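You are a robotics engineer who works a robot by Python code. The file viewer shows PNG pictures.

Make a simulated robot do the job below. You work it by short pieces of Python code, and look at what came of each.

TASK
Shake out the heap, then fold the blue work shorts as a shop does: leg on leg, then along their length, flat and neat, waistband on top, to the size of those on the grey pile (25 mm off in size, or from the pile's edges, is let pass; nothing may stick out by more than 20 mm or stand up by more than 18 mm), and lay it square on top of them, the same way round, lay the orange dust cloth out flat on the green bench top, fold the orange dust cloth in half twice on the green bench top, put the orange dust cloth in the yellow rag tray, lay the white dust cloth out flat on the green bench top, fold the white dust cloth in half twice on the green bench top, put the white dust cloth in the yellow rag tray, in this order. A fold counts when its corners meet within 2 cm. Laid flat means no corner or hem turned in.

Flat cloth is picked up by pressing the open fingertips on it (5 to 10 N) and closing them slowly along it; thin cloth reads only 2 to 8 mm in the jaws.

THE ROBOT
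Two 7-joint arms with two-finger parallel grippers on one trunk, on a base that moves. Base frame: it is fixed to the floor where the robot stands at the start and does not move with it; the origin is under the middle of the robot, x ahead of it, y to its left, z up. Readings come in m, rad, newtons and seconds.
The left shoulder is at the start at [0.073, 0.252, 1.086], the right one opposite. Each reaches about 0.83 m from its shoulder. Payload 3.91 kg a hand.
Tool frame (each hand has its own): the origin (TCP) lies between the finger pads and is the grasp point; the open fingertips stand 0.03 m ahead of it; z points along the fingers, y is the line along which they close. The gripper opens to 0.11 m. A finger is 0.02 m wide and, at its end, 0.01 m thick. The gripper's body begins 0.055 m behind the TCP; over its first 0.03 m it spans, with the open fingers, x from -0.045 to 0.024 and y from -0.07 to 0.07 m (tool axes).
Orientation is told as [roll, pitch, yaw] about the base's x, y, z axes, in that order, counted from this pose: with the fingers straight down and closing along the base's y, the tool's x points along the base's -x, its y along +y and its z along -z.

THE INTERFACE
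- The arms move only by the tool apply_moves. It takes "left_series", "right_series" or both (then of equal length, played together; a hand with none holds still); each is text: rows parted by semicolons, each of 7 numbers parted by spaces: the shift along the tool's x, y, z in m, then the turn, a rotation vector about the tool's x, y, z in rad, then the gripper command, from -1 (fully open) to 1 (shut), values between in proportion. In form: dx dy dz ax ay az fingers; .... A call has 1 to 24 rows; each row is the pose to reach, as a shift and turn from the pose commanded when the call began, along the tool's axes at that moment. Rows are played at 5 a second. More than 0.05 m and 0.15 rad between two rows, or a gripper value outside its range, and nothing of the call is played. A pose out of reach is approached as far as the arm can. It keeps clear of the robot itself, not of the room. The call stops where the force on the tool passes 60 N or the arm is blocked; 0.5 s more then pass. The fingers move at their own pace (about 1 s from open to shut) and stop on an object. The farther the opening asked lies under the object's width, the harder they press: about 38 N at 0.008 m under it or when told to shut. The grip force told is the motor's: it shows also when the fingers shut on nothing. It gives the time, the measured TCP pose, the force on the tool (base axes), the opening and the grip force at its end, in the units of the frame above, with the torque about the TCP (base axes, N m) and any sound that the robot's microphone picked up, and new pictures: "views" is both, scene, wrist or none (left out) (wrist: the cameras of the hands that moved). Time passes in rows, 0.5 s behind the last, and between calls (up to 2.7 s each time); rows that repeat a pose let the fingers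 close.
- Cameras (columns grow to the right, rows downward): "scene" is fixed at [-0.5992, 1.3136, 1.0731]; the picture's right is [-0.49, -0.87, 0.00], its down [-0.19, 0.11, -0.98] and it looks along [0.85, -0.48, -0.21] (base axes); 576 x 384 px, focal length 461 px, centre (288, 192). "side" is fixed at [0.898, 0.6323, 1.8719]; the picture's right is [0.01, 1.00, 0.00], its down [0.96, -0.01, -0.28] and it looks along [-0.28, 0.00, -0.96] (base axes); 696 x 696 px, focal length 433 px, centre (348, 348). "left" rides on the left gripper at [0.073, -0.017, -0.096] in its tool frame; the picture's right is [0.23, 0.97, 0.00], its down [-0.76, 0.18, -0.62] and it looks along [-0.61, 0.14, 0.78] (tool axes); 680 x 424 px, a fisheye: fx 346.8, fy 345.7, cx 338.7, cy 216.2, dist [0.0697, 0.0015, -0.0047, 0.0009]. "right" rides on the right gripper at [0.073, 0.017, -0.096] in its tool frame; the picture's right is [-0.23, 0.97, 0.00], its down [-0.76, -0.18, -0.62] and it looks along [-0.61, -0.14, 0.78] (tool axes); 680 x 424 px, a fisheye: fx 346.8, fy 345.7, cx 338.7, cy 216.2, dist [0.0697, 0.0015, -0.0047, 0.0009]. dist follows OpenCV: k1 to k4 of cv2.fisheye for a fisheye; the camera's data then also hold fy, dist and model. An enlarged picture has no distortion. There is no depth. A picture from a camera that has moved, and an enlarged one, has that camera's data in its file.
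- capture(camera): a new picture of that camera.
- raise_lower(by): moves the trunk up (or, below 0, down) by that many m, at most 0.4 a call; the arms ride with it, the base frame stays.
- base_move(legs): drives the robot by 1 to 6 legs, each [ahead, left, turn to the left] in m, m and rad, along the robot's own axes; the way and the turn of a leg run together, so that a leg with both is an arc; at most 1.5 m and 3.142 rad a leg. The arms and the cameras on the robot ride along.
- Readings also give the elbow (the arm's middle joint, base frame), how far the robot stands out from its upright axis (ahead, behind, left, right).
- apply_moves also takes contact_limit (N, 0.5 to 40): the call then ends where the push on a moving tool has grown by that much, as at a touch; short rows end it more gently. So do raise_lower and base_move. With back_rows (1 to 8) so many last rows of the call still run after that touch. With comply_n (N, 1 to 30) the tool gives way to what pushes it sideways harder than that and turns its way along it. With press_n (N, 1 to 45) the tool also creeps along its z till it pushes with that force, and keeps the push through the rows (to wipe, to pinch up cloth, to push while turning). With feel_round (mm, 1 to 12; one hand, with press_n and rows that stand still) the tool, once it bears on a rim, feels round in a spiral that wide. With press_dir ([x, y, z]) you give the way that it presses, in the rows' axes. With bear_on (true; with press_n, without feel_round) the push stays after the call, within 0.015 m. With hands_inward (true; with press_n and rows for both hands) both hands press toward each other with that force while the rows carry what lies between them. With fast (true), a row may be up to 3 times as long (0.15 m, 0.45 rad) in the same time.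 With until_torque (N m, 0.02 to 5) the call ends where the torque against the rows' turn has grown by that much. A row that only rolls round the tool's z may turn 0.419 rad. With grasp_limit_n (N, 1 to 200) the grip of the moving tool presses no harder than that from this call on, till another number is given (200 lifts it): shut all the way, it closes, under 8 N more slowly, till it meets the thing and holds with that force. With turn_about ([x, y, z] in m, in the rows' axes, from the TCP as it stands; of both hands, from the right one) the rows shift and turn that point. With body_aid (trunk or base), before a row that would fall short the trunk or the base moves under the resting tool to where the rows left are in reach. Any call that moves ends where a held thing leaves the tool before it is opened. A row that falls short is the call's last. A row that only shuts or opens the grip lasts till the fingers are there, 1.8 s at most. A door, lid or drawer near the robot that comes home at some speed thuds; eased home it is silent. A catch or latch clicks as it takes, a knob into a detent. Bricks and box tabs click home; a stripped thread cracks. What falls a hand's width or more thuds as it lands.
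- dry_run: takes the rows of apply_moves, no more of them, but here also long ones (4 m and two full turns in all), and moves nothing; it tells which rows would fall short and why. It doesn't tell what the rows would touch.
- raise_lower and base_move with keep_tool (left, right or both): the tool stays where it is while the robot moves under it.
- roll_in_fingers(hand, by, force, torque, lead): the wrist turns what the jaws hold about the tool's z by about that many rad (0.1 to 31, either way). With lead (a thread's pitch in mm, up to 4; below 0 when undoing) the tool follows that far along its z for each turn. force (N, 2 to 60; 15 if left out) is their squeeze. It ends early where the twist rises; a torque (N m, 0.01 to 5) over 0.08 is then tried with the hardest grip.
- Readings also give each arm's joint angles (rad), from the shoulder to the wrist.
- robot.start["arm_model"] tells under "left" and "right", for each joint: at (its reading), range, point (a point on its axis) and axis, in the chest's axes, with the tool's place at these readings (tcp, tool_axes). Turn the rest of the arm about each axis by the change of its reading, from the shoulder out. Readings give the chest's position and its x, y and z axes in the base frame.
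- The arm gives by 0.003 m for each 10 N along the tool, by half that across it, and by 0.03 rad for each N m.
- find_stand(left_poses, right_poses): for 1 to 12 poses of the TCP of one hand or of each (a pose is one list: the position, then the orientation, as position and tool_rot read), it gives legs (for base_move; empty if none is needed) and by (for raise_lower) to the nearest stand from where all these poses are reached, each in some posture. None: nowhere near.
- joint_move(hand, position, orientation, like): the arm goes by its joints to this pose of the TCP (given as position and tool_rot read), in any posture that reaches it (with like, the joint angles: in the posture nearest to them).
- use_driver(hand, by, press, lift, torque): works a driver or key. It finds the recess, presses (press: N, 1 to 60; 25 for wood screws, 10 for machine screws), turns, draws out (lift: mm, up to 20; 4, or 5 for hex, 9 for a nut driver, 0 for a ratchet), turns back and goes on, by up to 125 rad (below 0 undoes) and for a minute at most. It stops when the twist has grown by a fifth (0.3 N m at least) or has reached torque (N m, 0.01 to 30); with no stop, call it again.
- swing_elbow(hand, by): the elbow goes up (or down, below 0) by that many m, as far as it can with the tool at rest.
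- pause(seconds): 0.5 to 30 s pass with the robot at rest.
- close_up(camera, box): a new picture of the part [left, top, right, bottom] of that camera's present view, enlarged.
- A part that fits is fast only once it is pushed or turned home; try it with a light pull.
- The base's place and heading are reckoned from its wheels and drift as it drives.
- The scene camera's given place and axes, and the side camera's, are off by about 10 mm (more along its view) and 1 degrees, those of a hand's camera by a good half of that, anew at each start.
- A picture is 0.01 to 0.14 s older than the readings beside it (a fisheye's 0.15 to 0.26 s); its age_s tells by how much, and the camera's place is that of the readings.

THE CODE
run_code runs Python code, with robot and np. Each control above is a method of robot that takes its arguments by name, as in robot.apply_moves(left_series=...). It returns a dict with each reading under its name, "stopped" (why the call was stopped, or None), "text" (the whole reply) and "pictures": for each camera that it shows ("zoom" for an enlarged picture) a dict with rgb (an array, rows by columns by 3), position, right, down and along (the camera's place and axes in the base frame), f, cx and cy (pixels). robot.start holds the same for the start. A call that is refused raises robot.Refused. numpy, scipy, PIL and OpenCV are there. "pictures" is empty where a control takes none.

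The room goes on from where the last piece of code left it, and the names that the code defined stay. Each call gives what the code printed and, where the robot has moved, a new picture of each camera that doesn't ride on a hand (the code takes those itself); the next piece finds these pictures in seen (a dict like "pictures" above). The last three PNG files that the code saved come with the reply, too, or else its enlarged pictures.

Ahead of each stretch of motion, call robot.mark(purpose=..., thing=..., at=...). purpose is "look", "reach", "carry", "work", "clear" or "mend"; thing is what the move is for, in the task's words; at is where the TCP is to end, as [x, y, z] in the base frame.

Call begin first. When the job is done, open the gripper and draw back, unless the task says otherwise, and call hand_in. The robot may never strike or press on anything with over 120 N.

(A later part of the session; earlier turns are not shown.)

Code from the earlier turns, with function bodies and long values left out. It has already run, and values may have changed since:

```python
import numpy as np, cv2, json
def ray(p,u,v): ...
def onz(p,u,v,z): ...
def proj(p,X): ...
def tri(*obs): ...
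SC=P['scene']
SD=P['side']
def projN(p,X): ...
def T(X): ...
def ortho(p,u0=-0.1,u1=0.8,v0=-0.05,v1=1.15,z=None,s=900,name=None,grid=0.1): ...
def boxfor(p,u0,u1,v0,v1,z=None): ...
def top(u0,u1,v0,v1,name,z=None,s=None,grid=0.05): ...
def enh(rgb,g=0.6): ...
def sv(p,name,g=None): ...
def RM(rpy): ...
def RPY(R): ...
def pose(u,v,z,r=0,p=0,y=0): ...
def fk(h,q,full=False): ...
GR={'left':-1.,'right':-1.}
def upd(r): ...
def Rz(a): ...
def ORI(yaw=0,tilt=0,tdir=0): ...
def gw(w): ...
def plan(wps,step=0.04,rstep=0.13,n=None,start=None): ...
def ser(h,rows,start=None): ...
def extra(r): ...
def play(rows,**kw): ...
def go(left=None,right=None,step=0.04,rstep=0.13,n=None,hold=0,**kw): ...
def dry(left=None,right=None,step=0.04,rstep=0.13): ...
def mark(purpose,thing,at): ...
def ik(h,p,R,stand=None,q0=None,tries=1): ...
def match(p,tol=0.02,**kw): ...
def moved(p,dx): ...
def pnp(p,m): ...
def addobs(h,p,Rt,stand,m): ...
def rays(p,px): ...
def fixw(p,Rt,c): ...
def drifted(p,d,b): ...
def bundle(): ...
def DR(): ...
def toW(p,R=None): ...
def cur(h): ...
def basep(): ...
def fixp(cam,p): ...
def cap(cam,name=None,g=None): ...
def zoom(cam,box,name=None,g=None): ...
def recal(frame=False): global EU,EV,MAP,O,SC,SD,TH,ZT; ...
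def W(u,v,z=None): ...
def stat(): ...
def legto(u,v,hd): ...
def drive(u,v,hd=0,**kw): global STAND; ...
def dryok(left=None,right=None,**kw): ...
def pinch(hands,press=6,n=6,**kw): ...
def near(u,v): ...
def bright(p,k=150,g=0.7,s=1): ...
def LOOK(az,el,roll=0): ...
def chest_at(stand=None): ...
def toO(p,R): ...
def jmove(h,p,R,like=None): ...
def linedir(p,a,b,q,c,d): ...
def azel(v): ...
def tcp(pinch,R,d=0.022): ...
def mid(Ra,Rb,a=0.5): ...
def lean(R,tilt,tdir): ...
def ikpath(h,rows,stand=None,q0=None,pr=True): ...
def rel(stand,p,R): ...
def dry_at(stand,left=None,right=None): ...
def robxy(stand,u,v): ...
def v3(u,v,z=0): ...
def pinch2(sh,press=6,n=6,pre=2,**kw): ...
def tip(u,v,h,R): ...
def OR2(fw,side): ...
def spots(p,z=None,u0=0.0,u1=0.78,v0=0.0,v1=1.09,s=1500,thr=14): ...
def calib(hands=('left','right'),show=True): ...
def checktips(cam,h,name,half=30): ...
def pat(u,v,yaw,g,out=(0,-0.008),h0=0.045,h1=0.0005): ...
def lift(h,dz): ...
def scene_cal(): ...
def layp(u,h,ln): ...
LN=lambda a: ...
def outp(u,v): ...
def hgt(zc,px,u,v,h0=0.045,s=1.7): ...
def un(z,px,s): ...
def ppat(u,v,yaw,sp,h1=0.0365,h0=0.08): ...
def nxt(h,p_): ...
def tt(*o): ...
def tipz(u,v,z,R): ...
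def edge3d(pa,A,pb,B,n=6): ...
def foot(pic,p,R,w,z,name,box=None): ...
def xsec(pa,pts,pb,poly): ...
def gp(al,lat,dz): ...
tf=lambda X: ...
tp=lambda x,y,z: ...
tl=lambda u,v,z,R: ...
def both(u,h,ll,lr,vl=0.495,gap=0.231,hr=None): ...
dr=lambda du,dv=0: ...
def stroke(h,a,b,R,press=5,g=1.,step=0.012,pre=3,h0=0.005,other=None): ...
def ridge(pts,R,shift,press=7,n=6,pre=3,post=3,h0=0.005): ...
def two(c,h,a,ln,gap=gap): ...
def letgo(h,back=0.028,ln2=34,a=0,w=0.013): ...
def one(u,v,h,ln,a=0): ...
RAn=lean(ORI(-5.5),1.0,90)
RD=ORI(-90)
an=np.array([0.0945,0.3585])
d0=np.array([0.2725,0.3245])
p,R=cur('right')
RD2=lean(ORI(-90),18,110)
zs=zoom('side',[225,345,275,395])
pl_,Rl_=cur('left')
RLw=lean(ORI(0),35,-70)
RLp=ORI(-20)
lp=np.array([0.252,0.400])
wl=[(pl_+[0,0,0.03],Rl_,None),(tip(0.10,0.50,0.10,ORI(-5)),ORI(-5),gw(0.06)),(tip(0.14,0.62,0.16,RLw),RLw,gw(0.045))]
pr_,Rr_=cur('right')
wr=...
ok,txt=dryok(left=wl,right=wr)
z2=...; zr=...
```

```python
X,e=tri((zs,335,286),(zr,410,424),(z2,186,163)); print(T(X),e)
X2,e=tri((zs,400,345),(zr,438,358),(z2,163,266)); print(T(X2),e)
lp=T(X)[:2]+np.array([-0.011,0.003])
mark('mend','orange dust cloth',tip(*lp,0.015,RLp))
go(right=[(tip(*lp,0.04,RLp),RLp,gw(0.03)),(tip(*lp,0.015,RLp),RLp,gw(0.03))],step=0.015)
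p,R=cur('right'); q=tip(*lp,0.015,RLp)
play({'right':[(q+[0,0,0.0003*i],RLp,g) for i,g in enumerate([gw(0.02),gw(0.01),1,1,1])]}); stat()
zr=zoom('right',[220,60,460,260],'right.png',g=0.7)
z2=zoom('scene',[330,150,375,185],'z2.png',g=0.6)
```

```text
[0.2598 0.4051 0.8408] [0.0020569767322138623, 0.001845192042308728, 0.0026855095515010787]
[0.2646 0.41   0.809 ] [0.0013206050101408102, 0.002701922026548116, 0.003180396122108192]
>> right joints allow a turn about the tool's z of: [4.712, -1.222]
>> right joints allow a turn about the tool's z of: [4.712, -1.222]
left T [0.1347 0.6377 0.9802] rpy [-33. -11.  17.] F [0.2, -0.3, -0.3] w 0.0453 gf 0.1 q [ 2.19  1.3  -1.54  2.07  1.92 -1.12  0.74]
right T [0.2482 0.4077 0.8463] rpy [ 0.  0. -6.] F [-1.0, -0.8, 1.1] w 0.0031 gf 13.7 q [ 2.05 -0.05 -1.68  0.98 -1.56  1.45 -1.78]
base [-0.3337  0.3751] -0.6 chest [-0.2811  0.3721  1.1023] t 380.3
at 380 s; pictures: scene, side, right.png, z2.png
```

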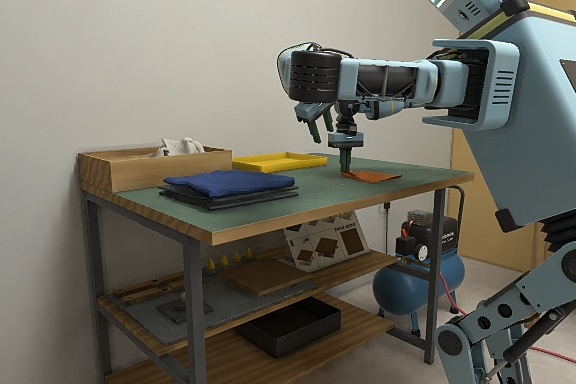

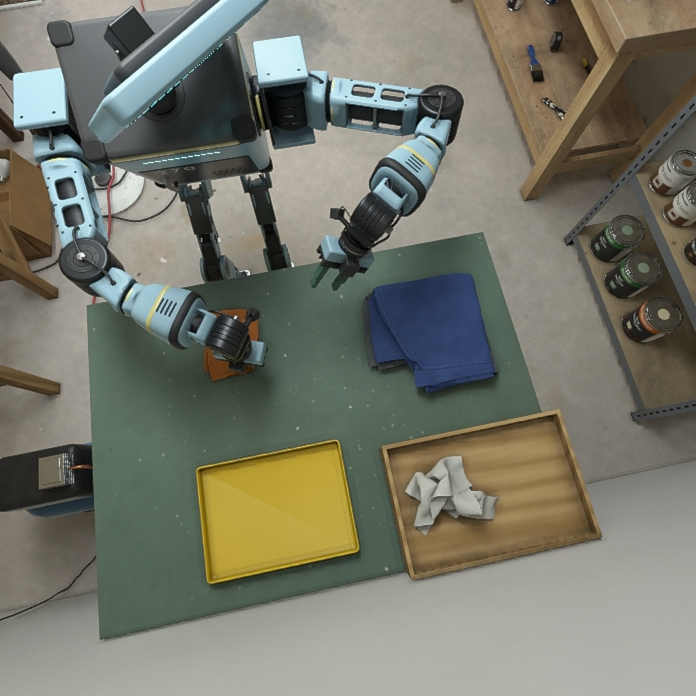

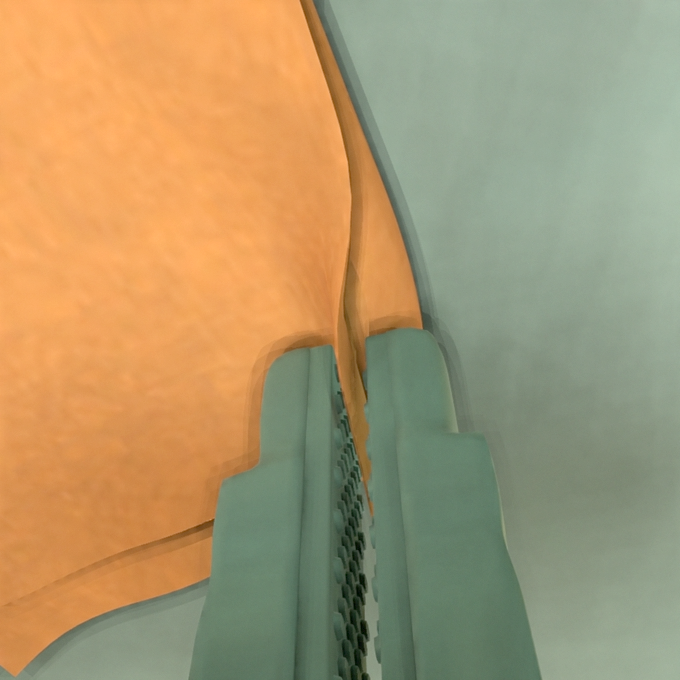

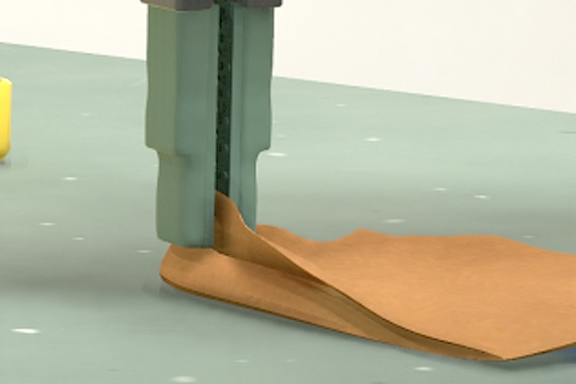

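```python
p,R=cur('right'); lp=T(p)[:2]
Ra=lean(ORI(-12),15,0); Rb=lean(ORI(0),50,0); Rc=lean(ORI(0),78,0)
wr=[(tip(lp[0]-0.01,lp[1],0.07,RLp),RLp,1.),(tip(0.19,0.41,0.17,Ra),Ra,1.),(tip(0.23,0.39,0.34,Rb),Rb,1.),(tip(0.30,0.37,0.53,Rc),Rc,1.)]
pl_,Rl_=cur('left'); RLg=lean(ORI(-25),70,-25)
wl=[(pl_,Rl_,None),(pl_+[0,0,0.005],Rl_,None),(tip(0.15,0.58,0.17,mid(Rl_,RLg)),mid(Rl_,RLg),gw(0.05)),(tip(0.17,0.46,0.20,RLg),RLg,gw(0.05))]
ok,txt=dryok(left=wl,right=wr); print(ok,txt[:300])
if ok:
    mark('mend','orange dust cloth',wr[-1][0])
    go(left=wl,right=wr,step=0.03,hold=1); stat()
    pl=cap('left','l.png',g=0.7); pr=cap('right','r.png',g=0.7)
```

```text
True every row is in reach
>> left hand out of reach, approached as far as the arm can: row 16 (row 16: joint 4 at its end (1 is at the shoulder); short by 0.01 m and 0.035 rad) | right hand out of reach, approached as far as the arm can: row 16 (row 16: the arm would meet the robot's body; short by 0.01 m and 0.017 rad) | left joints allow a turn about the tool's z of: [3.84, -3.142] | right joints allow a turn about the tool's z of: [5.236, -0.698]
left T [0.142  0.5246 1.0039] rpy [-16. -59.   4.] F [0.1, -0.4, -0.3] w 0.0493 gf 0.0 q [ 2.14  1.09 -1.6   2.51  0.63 -1.02  1.39]
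right T [0.2405 0.3783 1.2751] rpy [ -1. -68.  14.] F [-0.5, -0.6, 0.2] w 0.003 gf 13.6 q [ 2.7   0.19 -1.5   1.59 -2.14  1.52 -1.76]
base [-0.3337  0.3751] -0.6 chest [-0.282   0.3736  1.1017] t 383.9
at 385 s; pictures: scene, side, l.png, r.png
```

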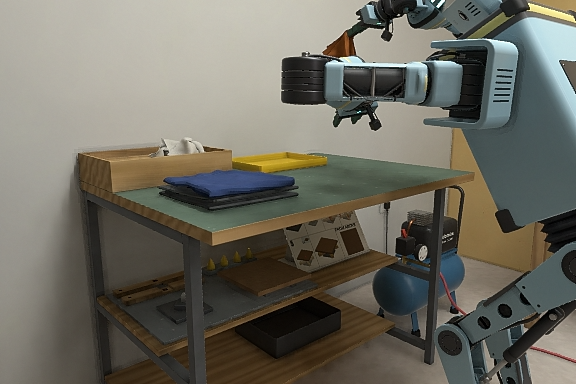

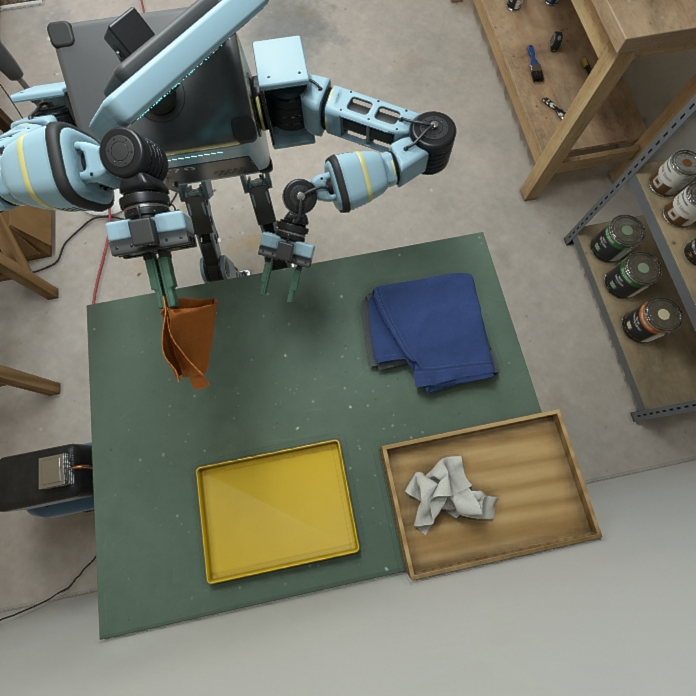

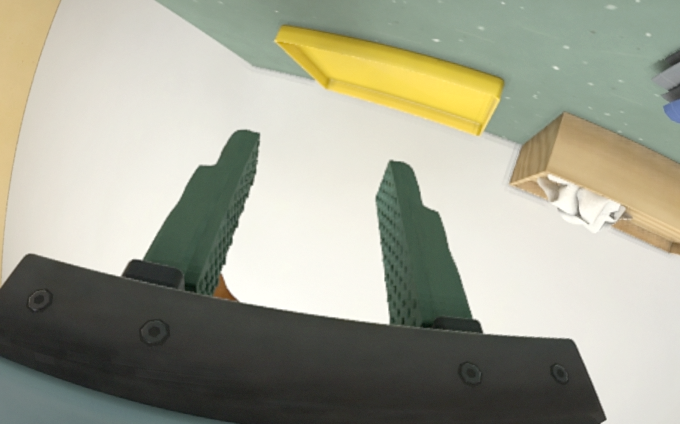

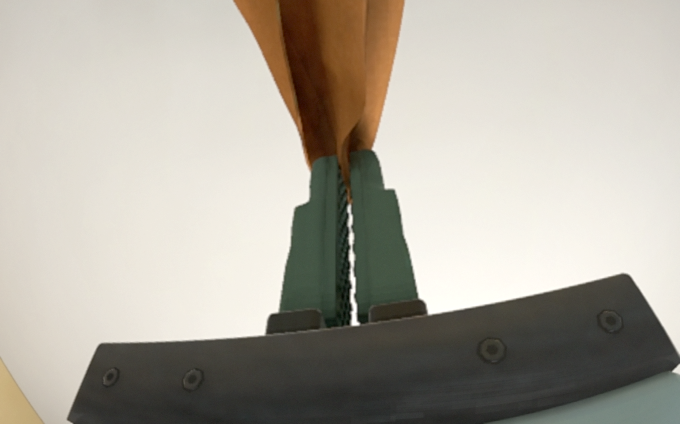

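```python
z1=zoom('side',[130,280,250,400],'z1.png',g=0.7)
z2=zoom('scene',[290,10,410,130],'z2.png',g=0.6)
z3=zoom('right',[220,0,440,220],'z3.png',g=0.6)
```

```text
at 387 s; pictures: z1.png, z2.png, z3.png
```

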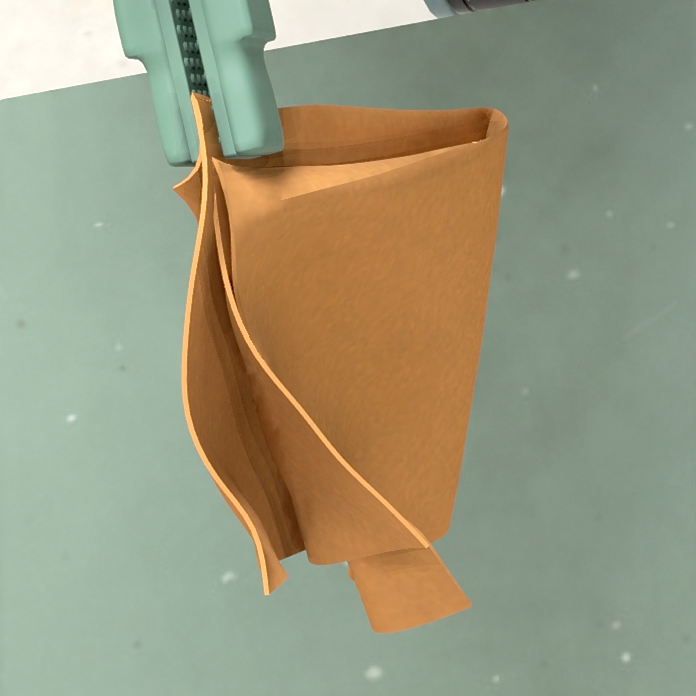

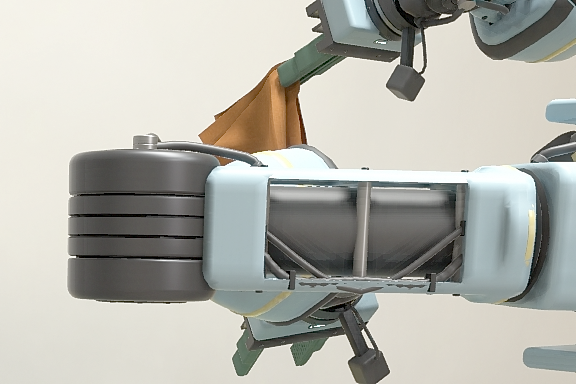

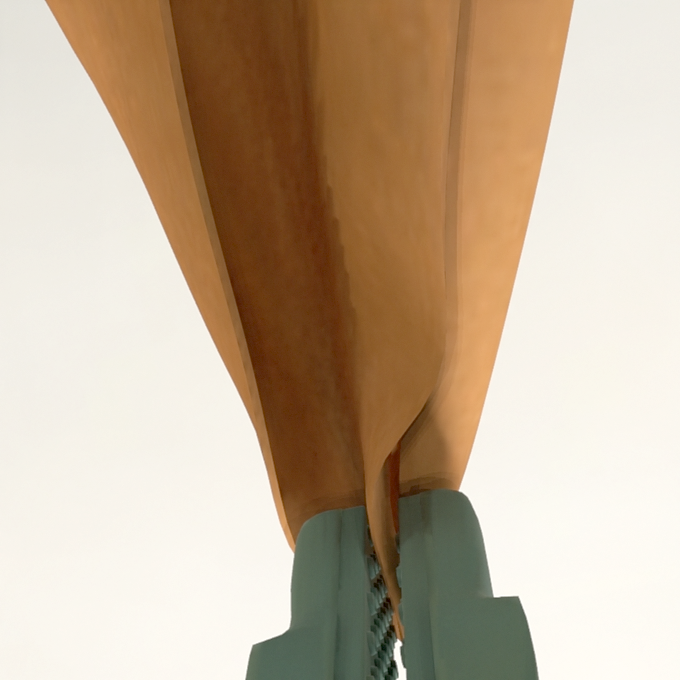

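```python
z2=zoom('scene',[320,20,368,64],'z2.png',g=0.6)
zl=zoom('left',[170,240,290,330],'z3.png',g=0.6)
for nm,px in (('c3',(428,545)),('c4',(268,595)),('low1',(470,605)),('low2',(375,632))):
    o,d=ray(z1,*px)
    print(nm,[(np.round(T(o+d*(z-o[2])/d[2]),3).tolist(),np.round(projN(z2,o+d*(z-o[2])/d[2])).tolist()) for z in (1.22,1.19,1.16,1.12,1.08)])
```

```text
c3 [([0.367, 0.407, 1.22], [84.0, 265.0]), ([0.358, 0.398, 1.19], [114.0, 345.0]), ([0.35, 0.389, 1.16], [145.0, 424.0]), ([0.339, 0.378, 1.12], [185.0, 530.0]), ([0.327, 0.366, 1.08], [225.0, 634.0])]
c4 [([0.372, 0.364, 1.22], [151.0, 273.0]), ([0.364, 0.353, 1.19], [184.0, 351.0]), ([0.356, 0.342, 1.16], [216.0, 429.0]), ([0.345, 0.328, 1.12], [259.0, 532.0]), ([0.334, 0.313, 1.08], [302.0, 634.0])]
low1 [([0.385, 0.416, 1.22], [33.0, 267.0]), ([0.378, 0.408, 1.19], [61.0, 347.0]), ([0.37, 0.4, 1.16], [90.0, 426.0]), ([0.36, 0.388, 1.12], [127.0, 531.0]), ([0.35, 0.377, 1.08], [164.0, 634.0])]
low2 [([0.388, 0.391, 1.22], [75.0, 271.0]), ([0.38, 0.381, 1.19], [105.0, 350.0]), ([0.373, 0.372, 1.16], [134.0, 429.0]), ([0.363, 0.359, 1.12], [173.0, 532.0]), ([0.353, 0.346, 1.08], [212.0, 634.0])]
at 387 s; pictures: z2.png, z3.png
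```

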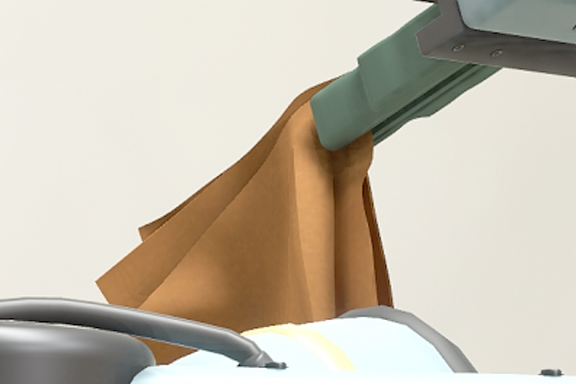

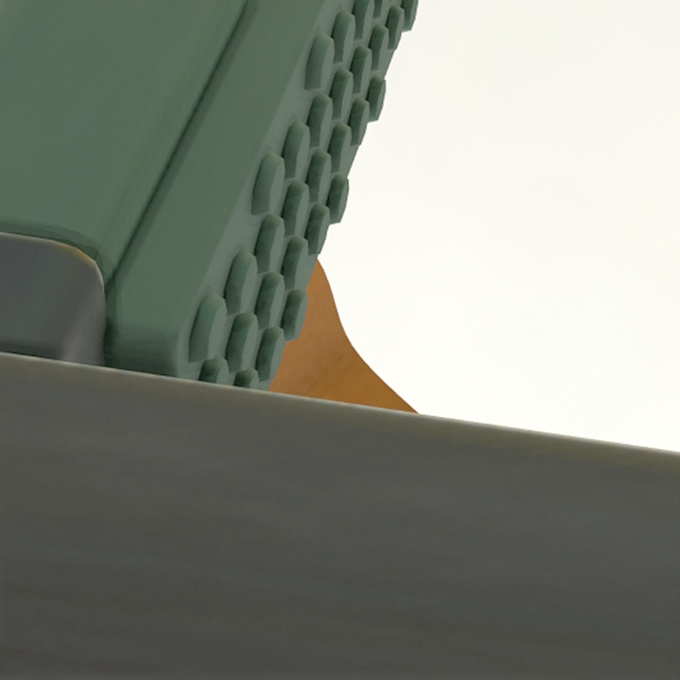

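```python
p,R=cur('right'); t0=p+0.03*R[:,2]
Q=Rz(70); Rn=Q@R; tn=W(0.25,0.27,1.20)
c3p=tn+Q@(W(0.365,0.405,1.214)-t0); print(T(c3p))
azl=-80; RLg=lean(ORI(azl),75,azl)
preL=c3p-0.10*RLg[:,2]
pl_,Rl_=cur('left')
wl=[(W(0.22,0.54,1.06),mid(Rl_,RLg,0.45),gw(0.04)),(preL,RLg,gw(0.032))]
wr=[((p+tn-0.03*Rn[:,2])/2+v3(0.03,0),mid(R,Rn),1.),(tn-0.03*Rn[:,2],Rn,1.)]
ok,txt=dryok(left=wl+[(c3p,RLg,None)],right=wr+wr[-1:]); print(ok,txt[:400])
if ok:
    mark('mend','orange dust cloth',c3p)
    go(left=wl,right=wr,step=0.03,rstep=0.11,hold=1); stat()
    pl=cap('left','l.png',g=0.7)
```

```text
[0.258  0.37   1.1501]
False right hand would fall short: row 8, 9, 10, 11, 12 (row 8: joint 7 at its end (1 is at the shoulder); short by 0.016 m and 0.105 rad; another posture of the arm reaches the last pose; with body_aid the robot looks for a place from which the rows are in reach)
at 387 s; pictures: scene, side
```

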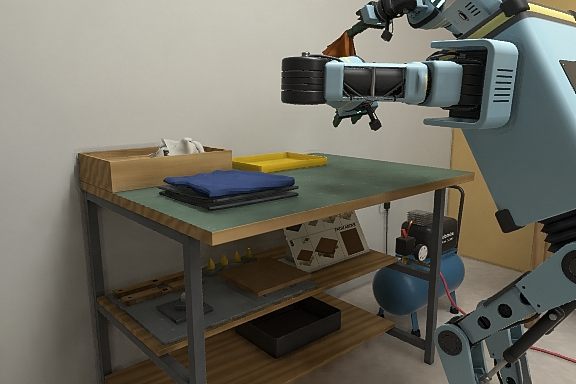

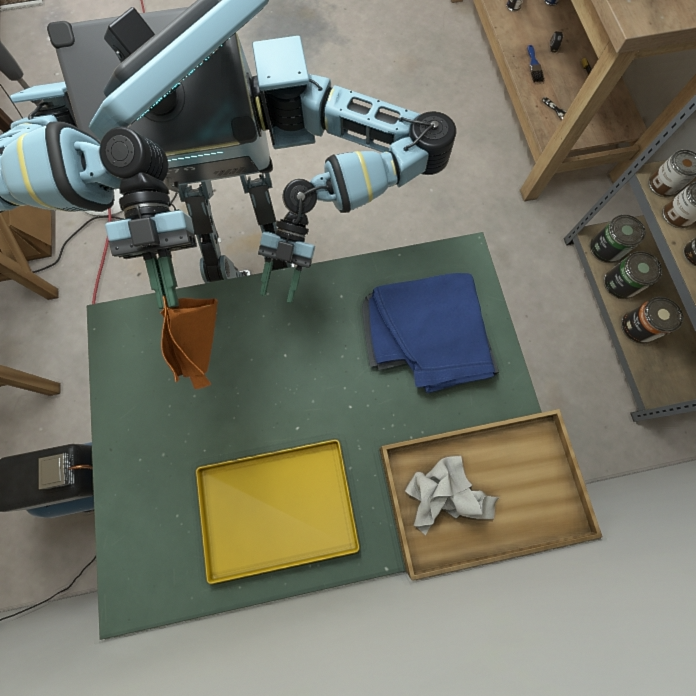

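```python
xsec(z1,[(428,545),(390,505),(340,455),(290,390),(250,340)],z2,[(96,282),(150,235),(200,195),(260,150),(300,100)])
xsec(z1,[(420,550),(370,560),(320,565)],z2,[(96,282),(110,305),(150,360),(170,384)])
p,R=cur('right'); t0=p+0.03*R[:,2]; pl_,Rl_=cur('left')
for yw in (35,45,55):
  for u,v in ((0.22,0.32),(0.15,0.34),(0.10,0.36)):
    Q=Rz(yw); Rn=Q@R; tn=W(u,v,1.20); c3p=tn+Q@(W(0.365,0.405,1.214)-t0)
    azl=35+yw-180+10; RLg=lean(ORI(azl),75,azl); preL=c3p-0.10*RLg[:,2]
    wl=[(W(0.20,0.56,1.06),mid(Rl_,RLg,0.5),gw(0.04)),(preL,RLg,gw(0.032))]
    wr=[((p+tn-0.03*Rn[:,2])/2+v3(0.02,0),mid(R,Rn),1.),(tn-0.03*Rn[:,2],Rn,1.)]
    ok,txt=dryok(left=wl+[(c3p,RLg,None)],right=wr+wr[-1:]); print(yw,u,v,ok,txt[:150])
```

```text
(428, 545) [0.365 0.405 1.213] 5.5
(390, 505) [0.354 0.399 1.222] 0.4
(340, 455) [0.342 0.391 1.233] 0.2
(290, 390) [0.325 0.383 1.245] 1.0
(250, 340) [0.313 0.378 1.255] 0.8
(420, 550) [0.366 0.403 1.213] 3.5
(370, 560) [0.359 0.382 1.189] 0.5
(320, 565) [0.355 0.364 1.178] 11.8
35 0.22 0.32 True every row is in reach
35 0.15 0.34 True every row is in reach
35 0.1 0.36 False right hand would fall short: row 1, 2, 3, 4, 5, 6, 7, 8, 9, 10, 11, 12, 13, 14 (row 1: the arm would meet the robot's body; short by 0.01 m and 0.052 
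45 0.22 0.32 True every row is in reach
45 0.15 0.34 True every row is in reach
45 0.1 0.36 False right hand would fall short: row 1, 2, 3, 4, 5, 6, 7, 8, 9, 10, 11, 12, 13 (row 1: the arm would meet the robot's body; short by 0.011 m and 0.07 rad;
55 0.22 0.32 True every row is in reach
55 0.15 0.34 True every row is in reach
55 0.1 0.36 False right hand would fall short: row 1, 2, 3, 4, 5, 6, 7, 8, 9, 10, 11, 12 (row 1: the arm would meet the robot's body; short by 0.012 m and 0.105 rad; an
at 387 s; pictures: scene, side
```

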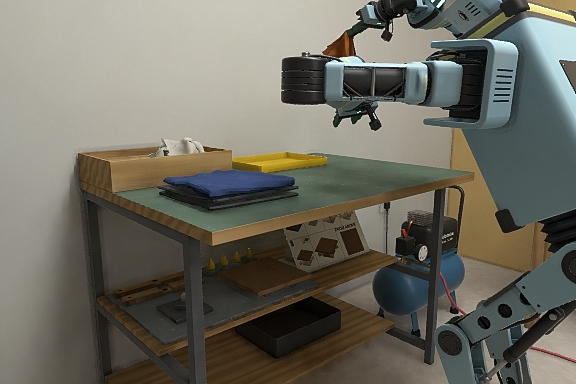

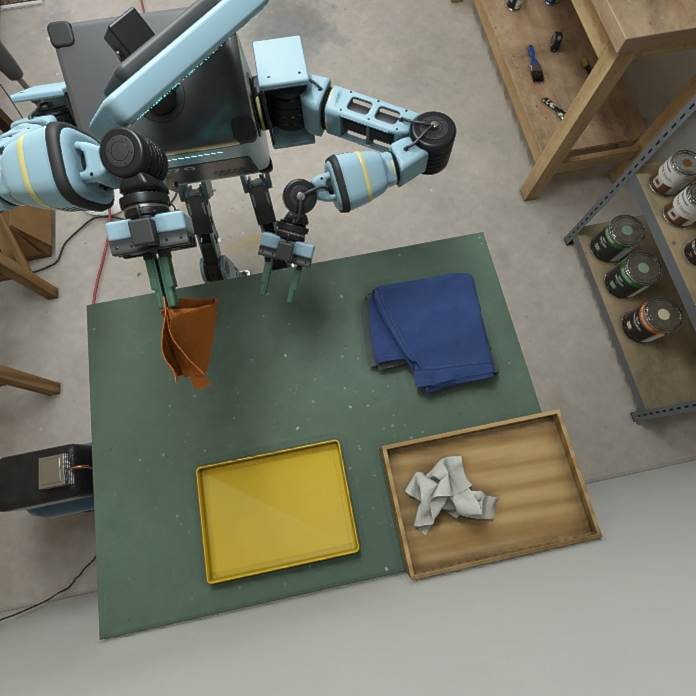

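```python
def frame(zd,nrm,xhint):
    z=zd/np.linalg.norm(zd); y=nrm-(nrm@z)*z; y/=np.linalg.norm(y); x=np.cross(y,z)
    if x@xhint<0: x,y=-x,-y
    return np.c_[x,y,z]
Q=Rz(55); Rn=Q@R; tn=W(0.21,0.30,1.20); c3p=tn+Q@(W(0.365,0.405,1.214)-t0)
RLg=frame(Q@v3(-0.636,-0.75,-0.15),Q@v3(0.69,-0.632,0.352),np.array([0,0,-1.]))
preL=c3p-0.085*RLg[:,2]
wl=[(W(0.20,0.55,1.07),mid(Rl_,RLg,0.5),gw(0.04)),(preL,RLg,gw(0.03))]
wr=[((p+tn-0.03*Rn[:,2])/2+v3(0.02,0),mid(R,Rn),1.),(tn-0.03*Rn[:,2],Rn,1.)]
ok,txt=dryok(left=wl+[(c3p,RLg,None)],right=wr+wr[-1:]); print(ok,txt[:400])
if ok:
    mark('mend','orange dust cloth',c3p)
    go(left=wl,right=wr,step=0.025,rstep=0.10,hold=1); stat()
    zl=zoom('left',[200,20,460,280],'l.png',g=0.7)
    c=projN(SD,c3p); z1=zoom('side',[c[0]-60,c[1]-60,c[0]+60,c[1]+60],'z1.png',g=0.7)
    print(projN(zl,c3p),projN(z1,c3p))
```

```text
True every row is in reach
>> left joints allow a turn about the tool's z of: [2.094, -4.363] | right joints allow a turn about the tool's z of: [6.109, 0.0]
left T [0.2214 0.4775 1.1629] rpy [  66.  -67. -129.] F [0.7, 0.4, -0.2] w 0.0298 gf 0.0 q [ 2.09  0.92 -1.26  1.8   2.39 -0.61 -1.09]
right T [0.1971 0.2765 1.2107] rpy [ -1. -68.  69.] F [0.5, -0.6, -0.3] w 0.0027 gf 12.1 q [ 2.35  0.86 -1.29  1.95 -1.5   0.77 -2.87]
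base [-0.3337  0.375 ] -0.6 chest [-0.2826  0.3716  1.1034] t 390.2
[338.3359 288.2878] [348.2519 350.213 ]
at 392 s; pictures: scene, side, l.png, z1.png
```

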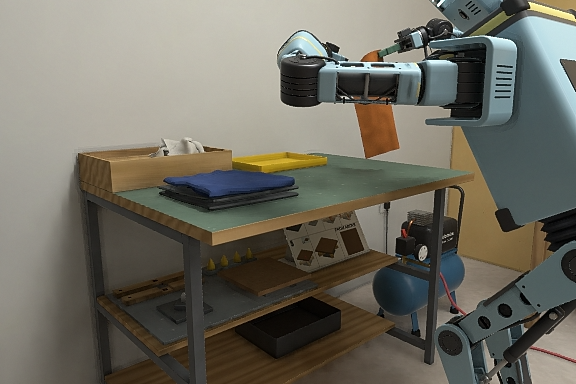

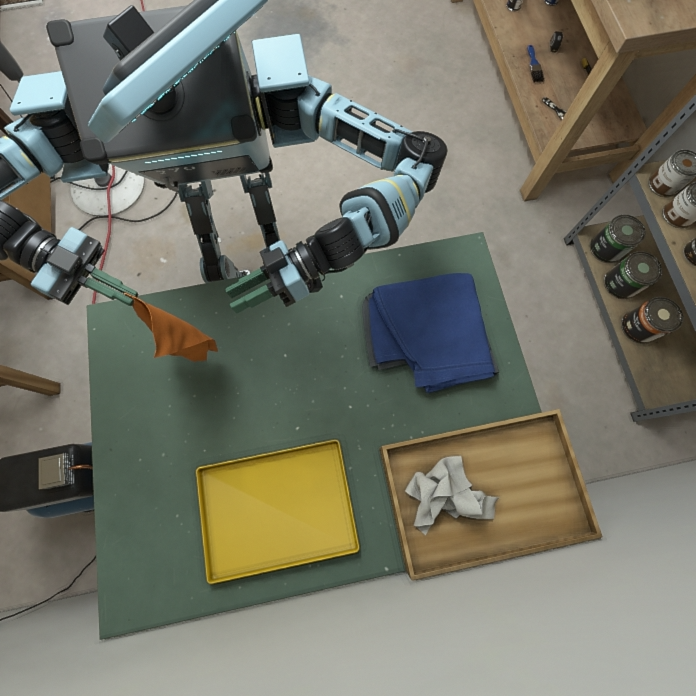

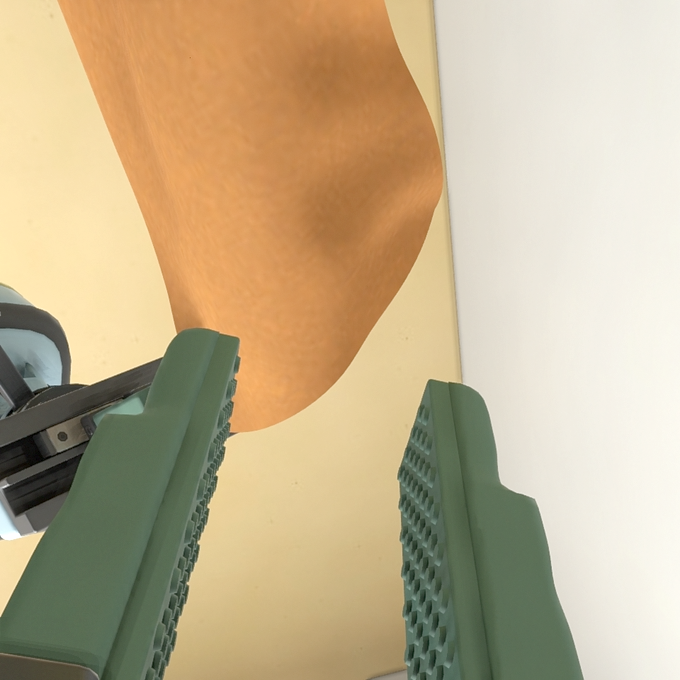

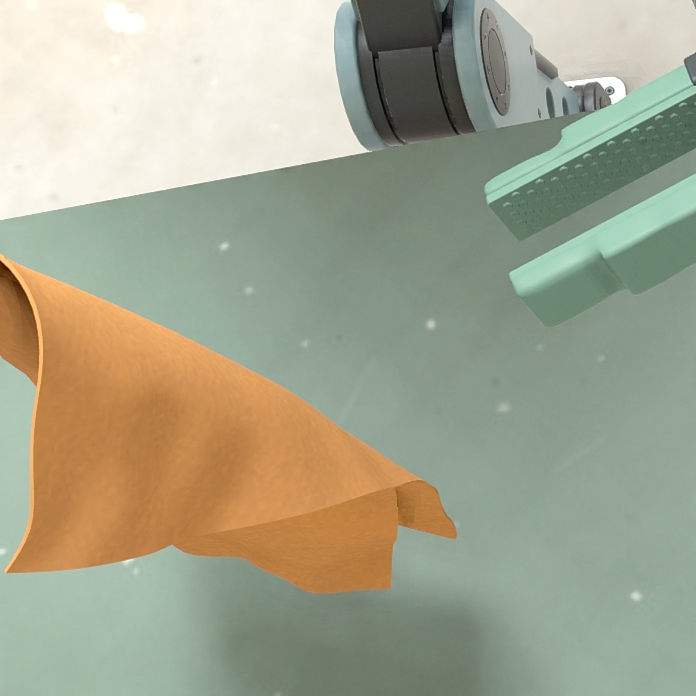

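```python
z1=zoom('side',[120,275,230,385],'z1.png',g=0.7)
z2=zoom('scene',[300,40,480,165],'z2.png',g=0.6)
pl=cap('left'); pr=cap('right')
from PIL import Image
Image.fromarray(np.vstack([pl['rgb'],pr['rgb']])).save('lr.png')
```

```text
at 395 s; pictures: z1.png, z2.png, lr.png
```

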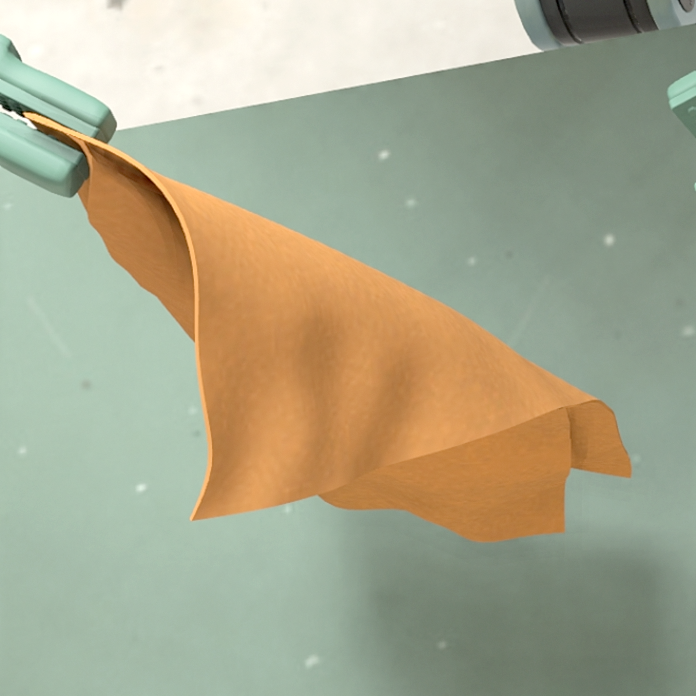

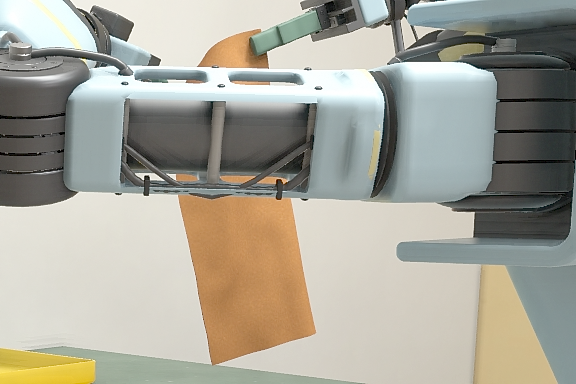

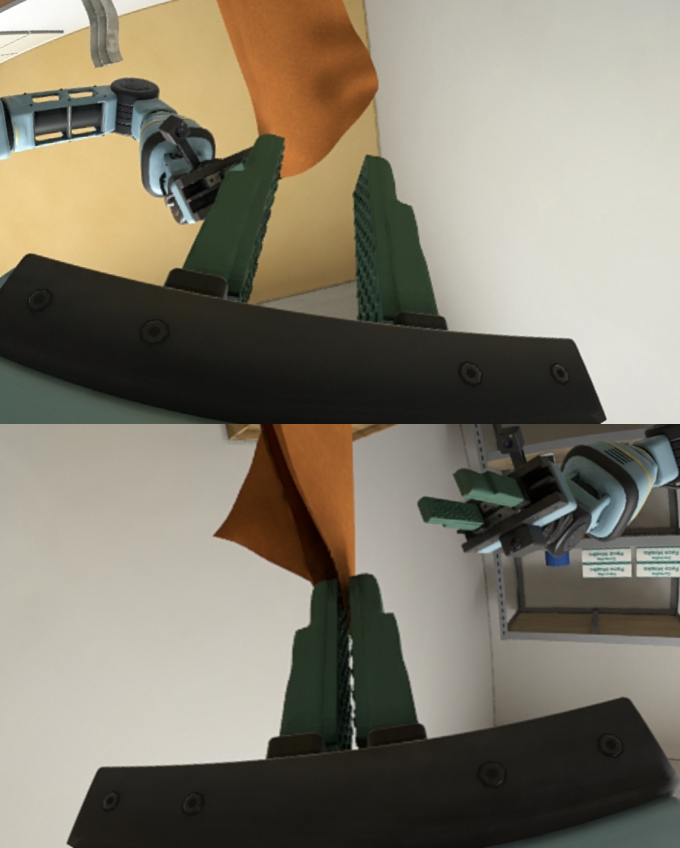

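```python
p,R=cur('right'); t0=p+0.03*R[:,2]; pl_,Rl_=cur('left')
print('crease end', [(np.round(T(o+d*s),3).tolist()) for o,d in [ray(z2,316,333)] for s in (1.55,1.6,1.65)], tt((z2,213,365),(z1,631,476)),tt((z2,213,365),(z1,565,532)))
Q=Rz(-72); Rn=Q@R; tn=W(0.35,0.32,1.29)
azl=-20; RLg=lean(ORI(azl),78,azl)
ce=W(0.27,0.345,0.975); preL=ce-0.10*RLg[:,2]
wl=[(W(0.20,0.50,1.07),mid(Rl_,RLg,0.4),gw(0.04)),(preL,RLg,gw(0.04))]
wr=[((p+tn-0.03*Rn[:,2])/2+v3(0.01,-0.02),mid(R,Rn),1.),(tn-0.03*Rn[:,2],Rn,1.)]
ok,txt=dryok(left=wl+[(ce,RLg,None)],right=wr+wr[-1:]); print(ok,txt[:400])
if ok:
    mark('mend','orange dust cloth',ce)
    go(left=wl,right=wr,step=0.022,rstep=0.09,hold=1); stat()
    pl=cap('left','l.png',g=0.7)
```

```text
crease end [[0.105, 0.305, 0.901], [0.134, 0.264, 0.896], [0.162, 0.223, 0.89]] (array([0.2122, 0.3444, 0.8595]), array([0.0016, 0.0016])) (array([0.2305, 0.3179, 0.8562]), array([0.001, 0.001]))
False left hand would fall short: row 9, 10, 11, 12, 13, 14 (row 9: joint 3, 5 at its end (1 is at the shoulder); short by 0.015 m and 0.052 rad; another posture of the arm reaches the last pose; with body_aid the robot looks for a place from which the rows are in reach)
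at 395 s; pictures: scene, side
```

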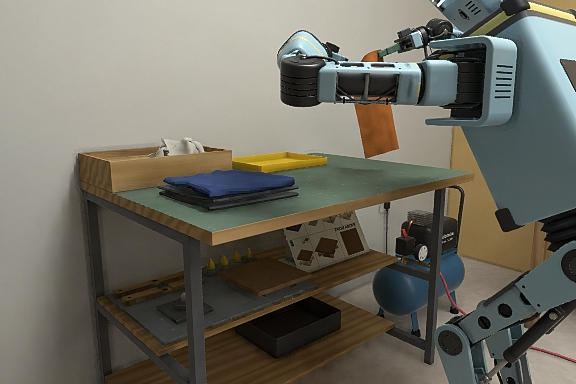

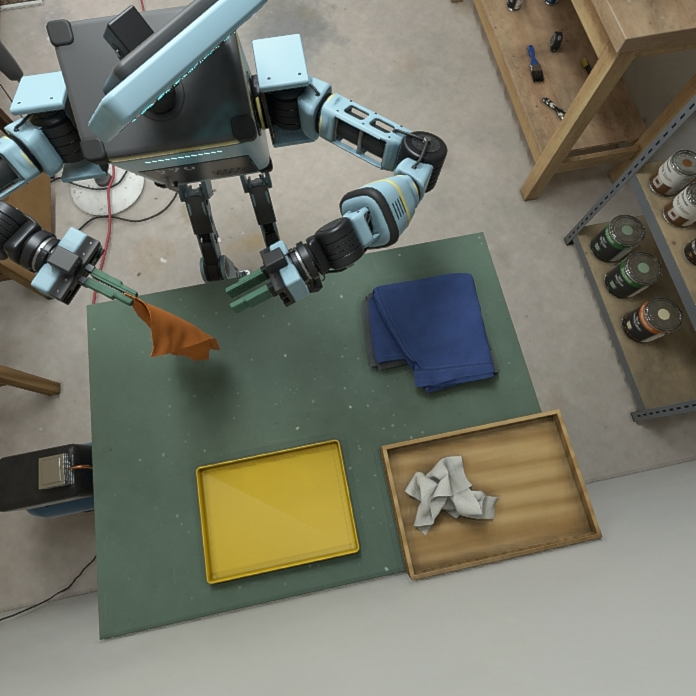

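```python
ce0=W(0.135,0.263,0.896)
res=[]
for rot,azl,ln in ((-72,-35,75),(-72,-35,60),(-85,-47,75),(-85,-47,60),(-95,-57,75),(-95,-57,62)):
  for u,v in ((0.35,0.27),(0.30,0.24)):
    Q=Rz(rot); Rn=Q@R; tn=W(u,v,1.29); ce=tn+Q@(ce0-t0)+[0,0,0.015]
    RLg=lean(ORI(azl),ln,azl); preL=ce-0.10*RLg[:,2]
    wl=[((pl_+preL)/2+v3(0,0.02),mid(Rl_,RLg,0.5),gw(0.04)),(preL,RLg,gw(0.04))]
    wr=[((p+tn-0.03*Rn[:,2])/2+v3(0.01,-0.02),mid(R,Rn),1.),(tn-0.03*Rn[:,2],Rn,1.)]
    ok,txt=dryok(left=wl+[(ce,RLg,None)],right=wr+wr[-1:]); print(rot,azl,ln,u,v,np.round(T(ce),3),ok,txt[:150])
```

```text
-72 -35 75 0.35 0.27 [0.291 0.333 1.001] False left hand would fall short: row 10, 11, 12, 13 (row 10: joint 3, 5 at its end (1 is at the shoulder); short by 0.014 m and 0.07 rad; another posture o
-72 -35 75 0.3 0.24 [0.241 0.303 1.001] False left hand would fall short: row 9, 10, 11, 12, 13 (row 9: joint 1, 3, 5 at its end (1 is at the shoulder); short by 0.018 m and 0.07 rad; another post
-72 -35 60 0.35 0.27 [0.291 0.333 1.001] True every row is in reach
-72 -35 60 0.3 0.24 [0.241 0.303 1.001] True every row is in reach
-85 -47 75 0.35 0.27 [0.307 0.345 1.001] True every row is in reach
-85 -47 75 0.3 0.24 [0.257 0.315 1.001] True every row is in reach
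-85 -47 60 0.35 0.27 [0.307 0.345 1.001] True every row is in reach
-85 -47 60 0.3 0.24 [0.257 0.315 1.001] True every row is in reach
-95 -57 75 0.35 0.27 [0.321 0.351 1.001] True every row is in reach
-95 -57 75 0.3 0.24 [0.271 0.321 1.001] True every row is in reach
-95 -57 62 0.35 0.27 [0.321 0.351 1.001] True every row is in reach
-95 -57 62 0.3 0.24 [0.271 0.321 1.001] True every row is in reach
at 395 s; pictures: scene, side
```

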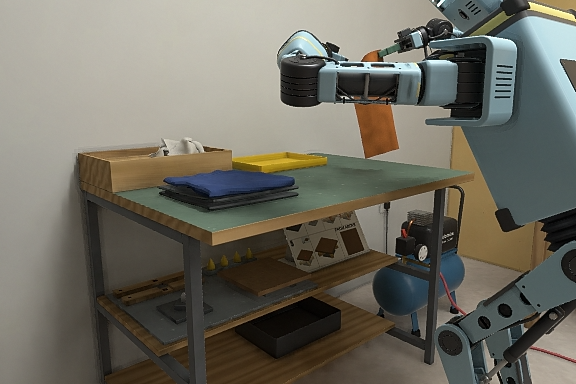

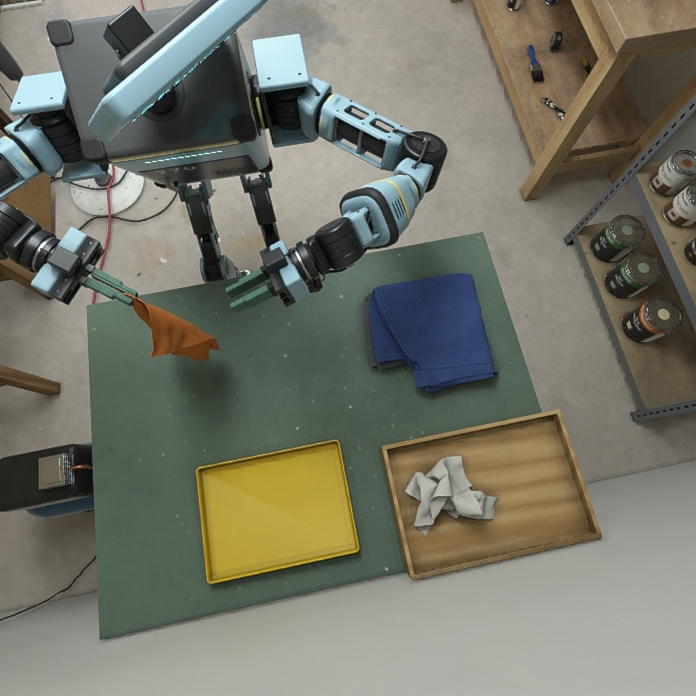

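```python
rot,azl,ln,u,v=-85,-47,70,0.33,0.26
Q=Rz(rot); Rn=Q@R; tn=W(u,v,1.29); ce=tn+Q@(ce0-t0)+[0,0,0.015]
RLg=lean(ORI(azl),ln,azl); preL=ce-0.10*RLg[:,2]
wl=[((pl_+preL)/2+v3(0,0.03),mid(Rl_,RLg,0.5),gw(0.04)),(preL,RLg,gw(0.04))]
wr=[((p+tn-0.03*Rn[:,2])/2+v3(0.01,-0.02),mid(R,Rn),1.),(tn-0.03*Rn[:,2],Rn,1.)]
ok,txt=dryok(left=wl+[(ce,RLg,None)],right=wr+wr[-1:]); print(ok,txt[:200])
if ok:
    mark('mend','orange dust cloth',ce)
    go(left=wl,right=wr,step=0.02,rstep=0.085,hold=1); stat()
```

```text
True every row is in reach
>> left joints allow a turn about the tool's z of: [2.618, -3.665] | right joints allow a turn about the tool's z of: [5.061, -1.222]
left T [0.2209 0.4026 1.0344] rpy [ -1. -70. -33.] F [-0.2, -0.1, -1.0] w 0.0399 gf 0.0 q [ 2.92  0.37 -2.56  2.09  2.69  0.5  -0.4 ]
right T [0.3063 0.2758 1.3012] rpy [ -1. -68. -15.] F [-0.1, 0.1, -0.7] w 0.0027 gf 11.8 q [ 2.71  0.12 -1.6   1.21 -2.23  1.75 -1.77]
base [-0.3337  0.3751] -0.6 chest [-0.2819  0.373   1.102 ] t 399.2
at 399 s; pictures: scene, side
```

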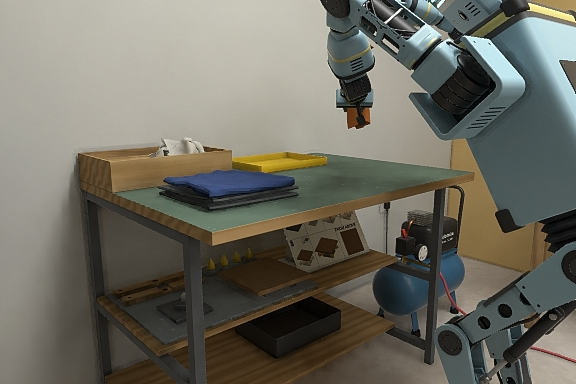

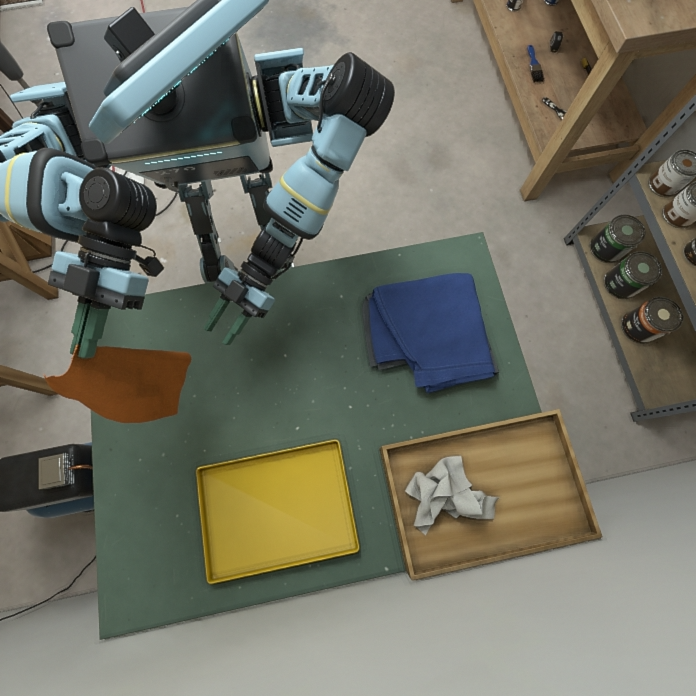

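```python
pl=cap('left','l.png',g=0.7)
c=projN(SC,ce+[0,0,0.08]); z2=zoom('scene',[c[0]-90,c[1]-65,c[0]+90,c[1]+55],'z2.png',g=0.6)
c=projN(SD,ce); z1=zoom('side',[c[0]-110,c[1]-70,c[0]+50,c[1]+90],'z1.png',g=0.7)
print(projN(pl,ce),projN(z2,ce),projN(z1,ce))
```

```text
[330.759  105.7341] [285.3421 284.2125] [478.2267 306.0431]
at 401 s; pictures: l.png, z2.png, z1.png
```

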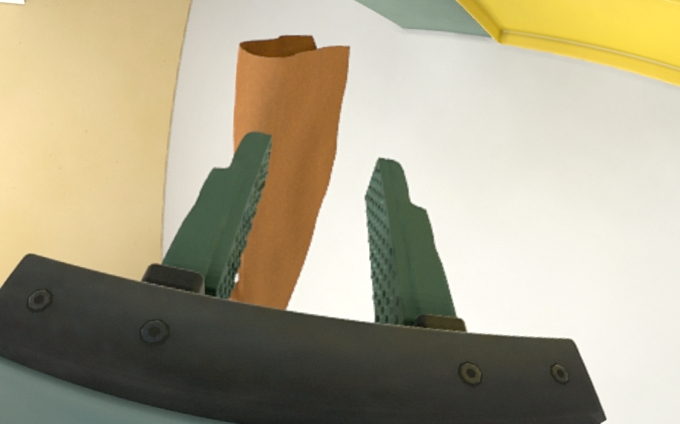

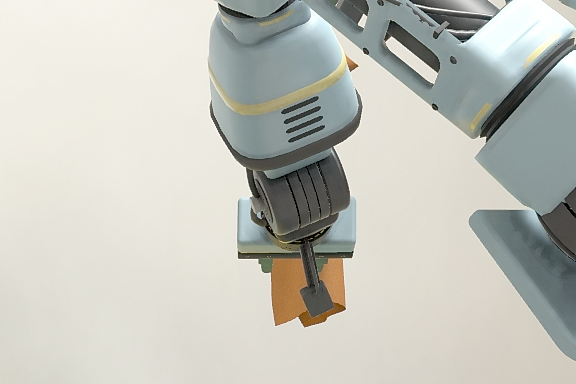

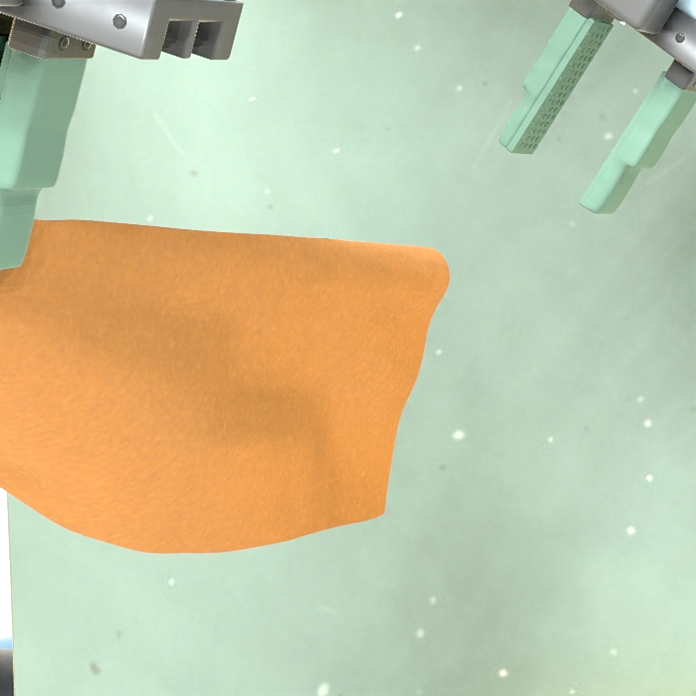

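```python
zl=zoom('left',[225,0,365,110],'l.png',g=0.6)
z2=zoom('scene',[338,102,380,134],'z2.png',g=0.6)
pr=cap('right','r.png',g=0.7)
```

```text
at 401 s; pictures: l.png, z2.png, r.png
```

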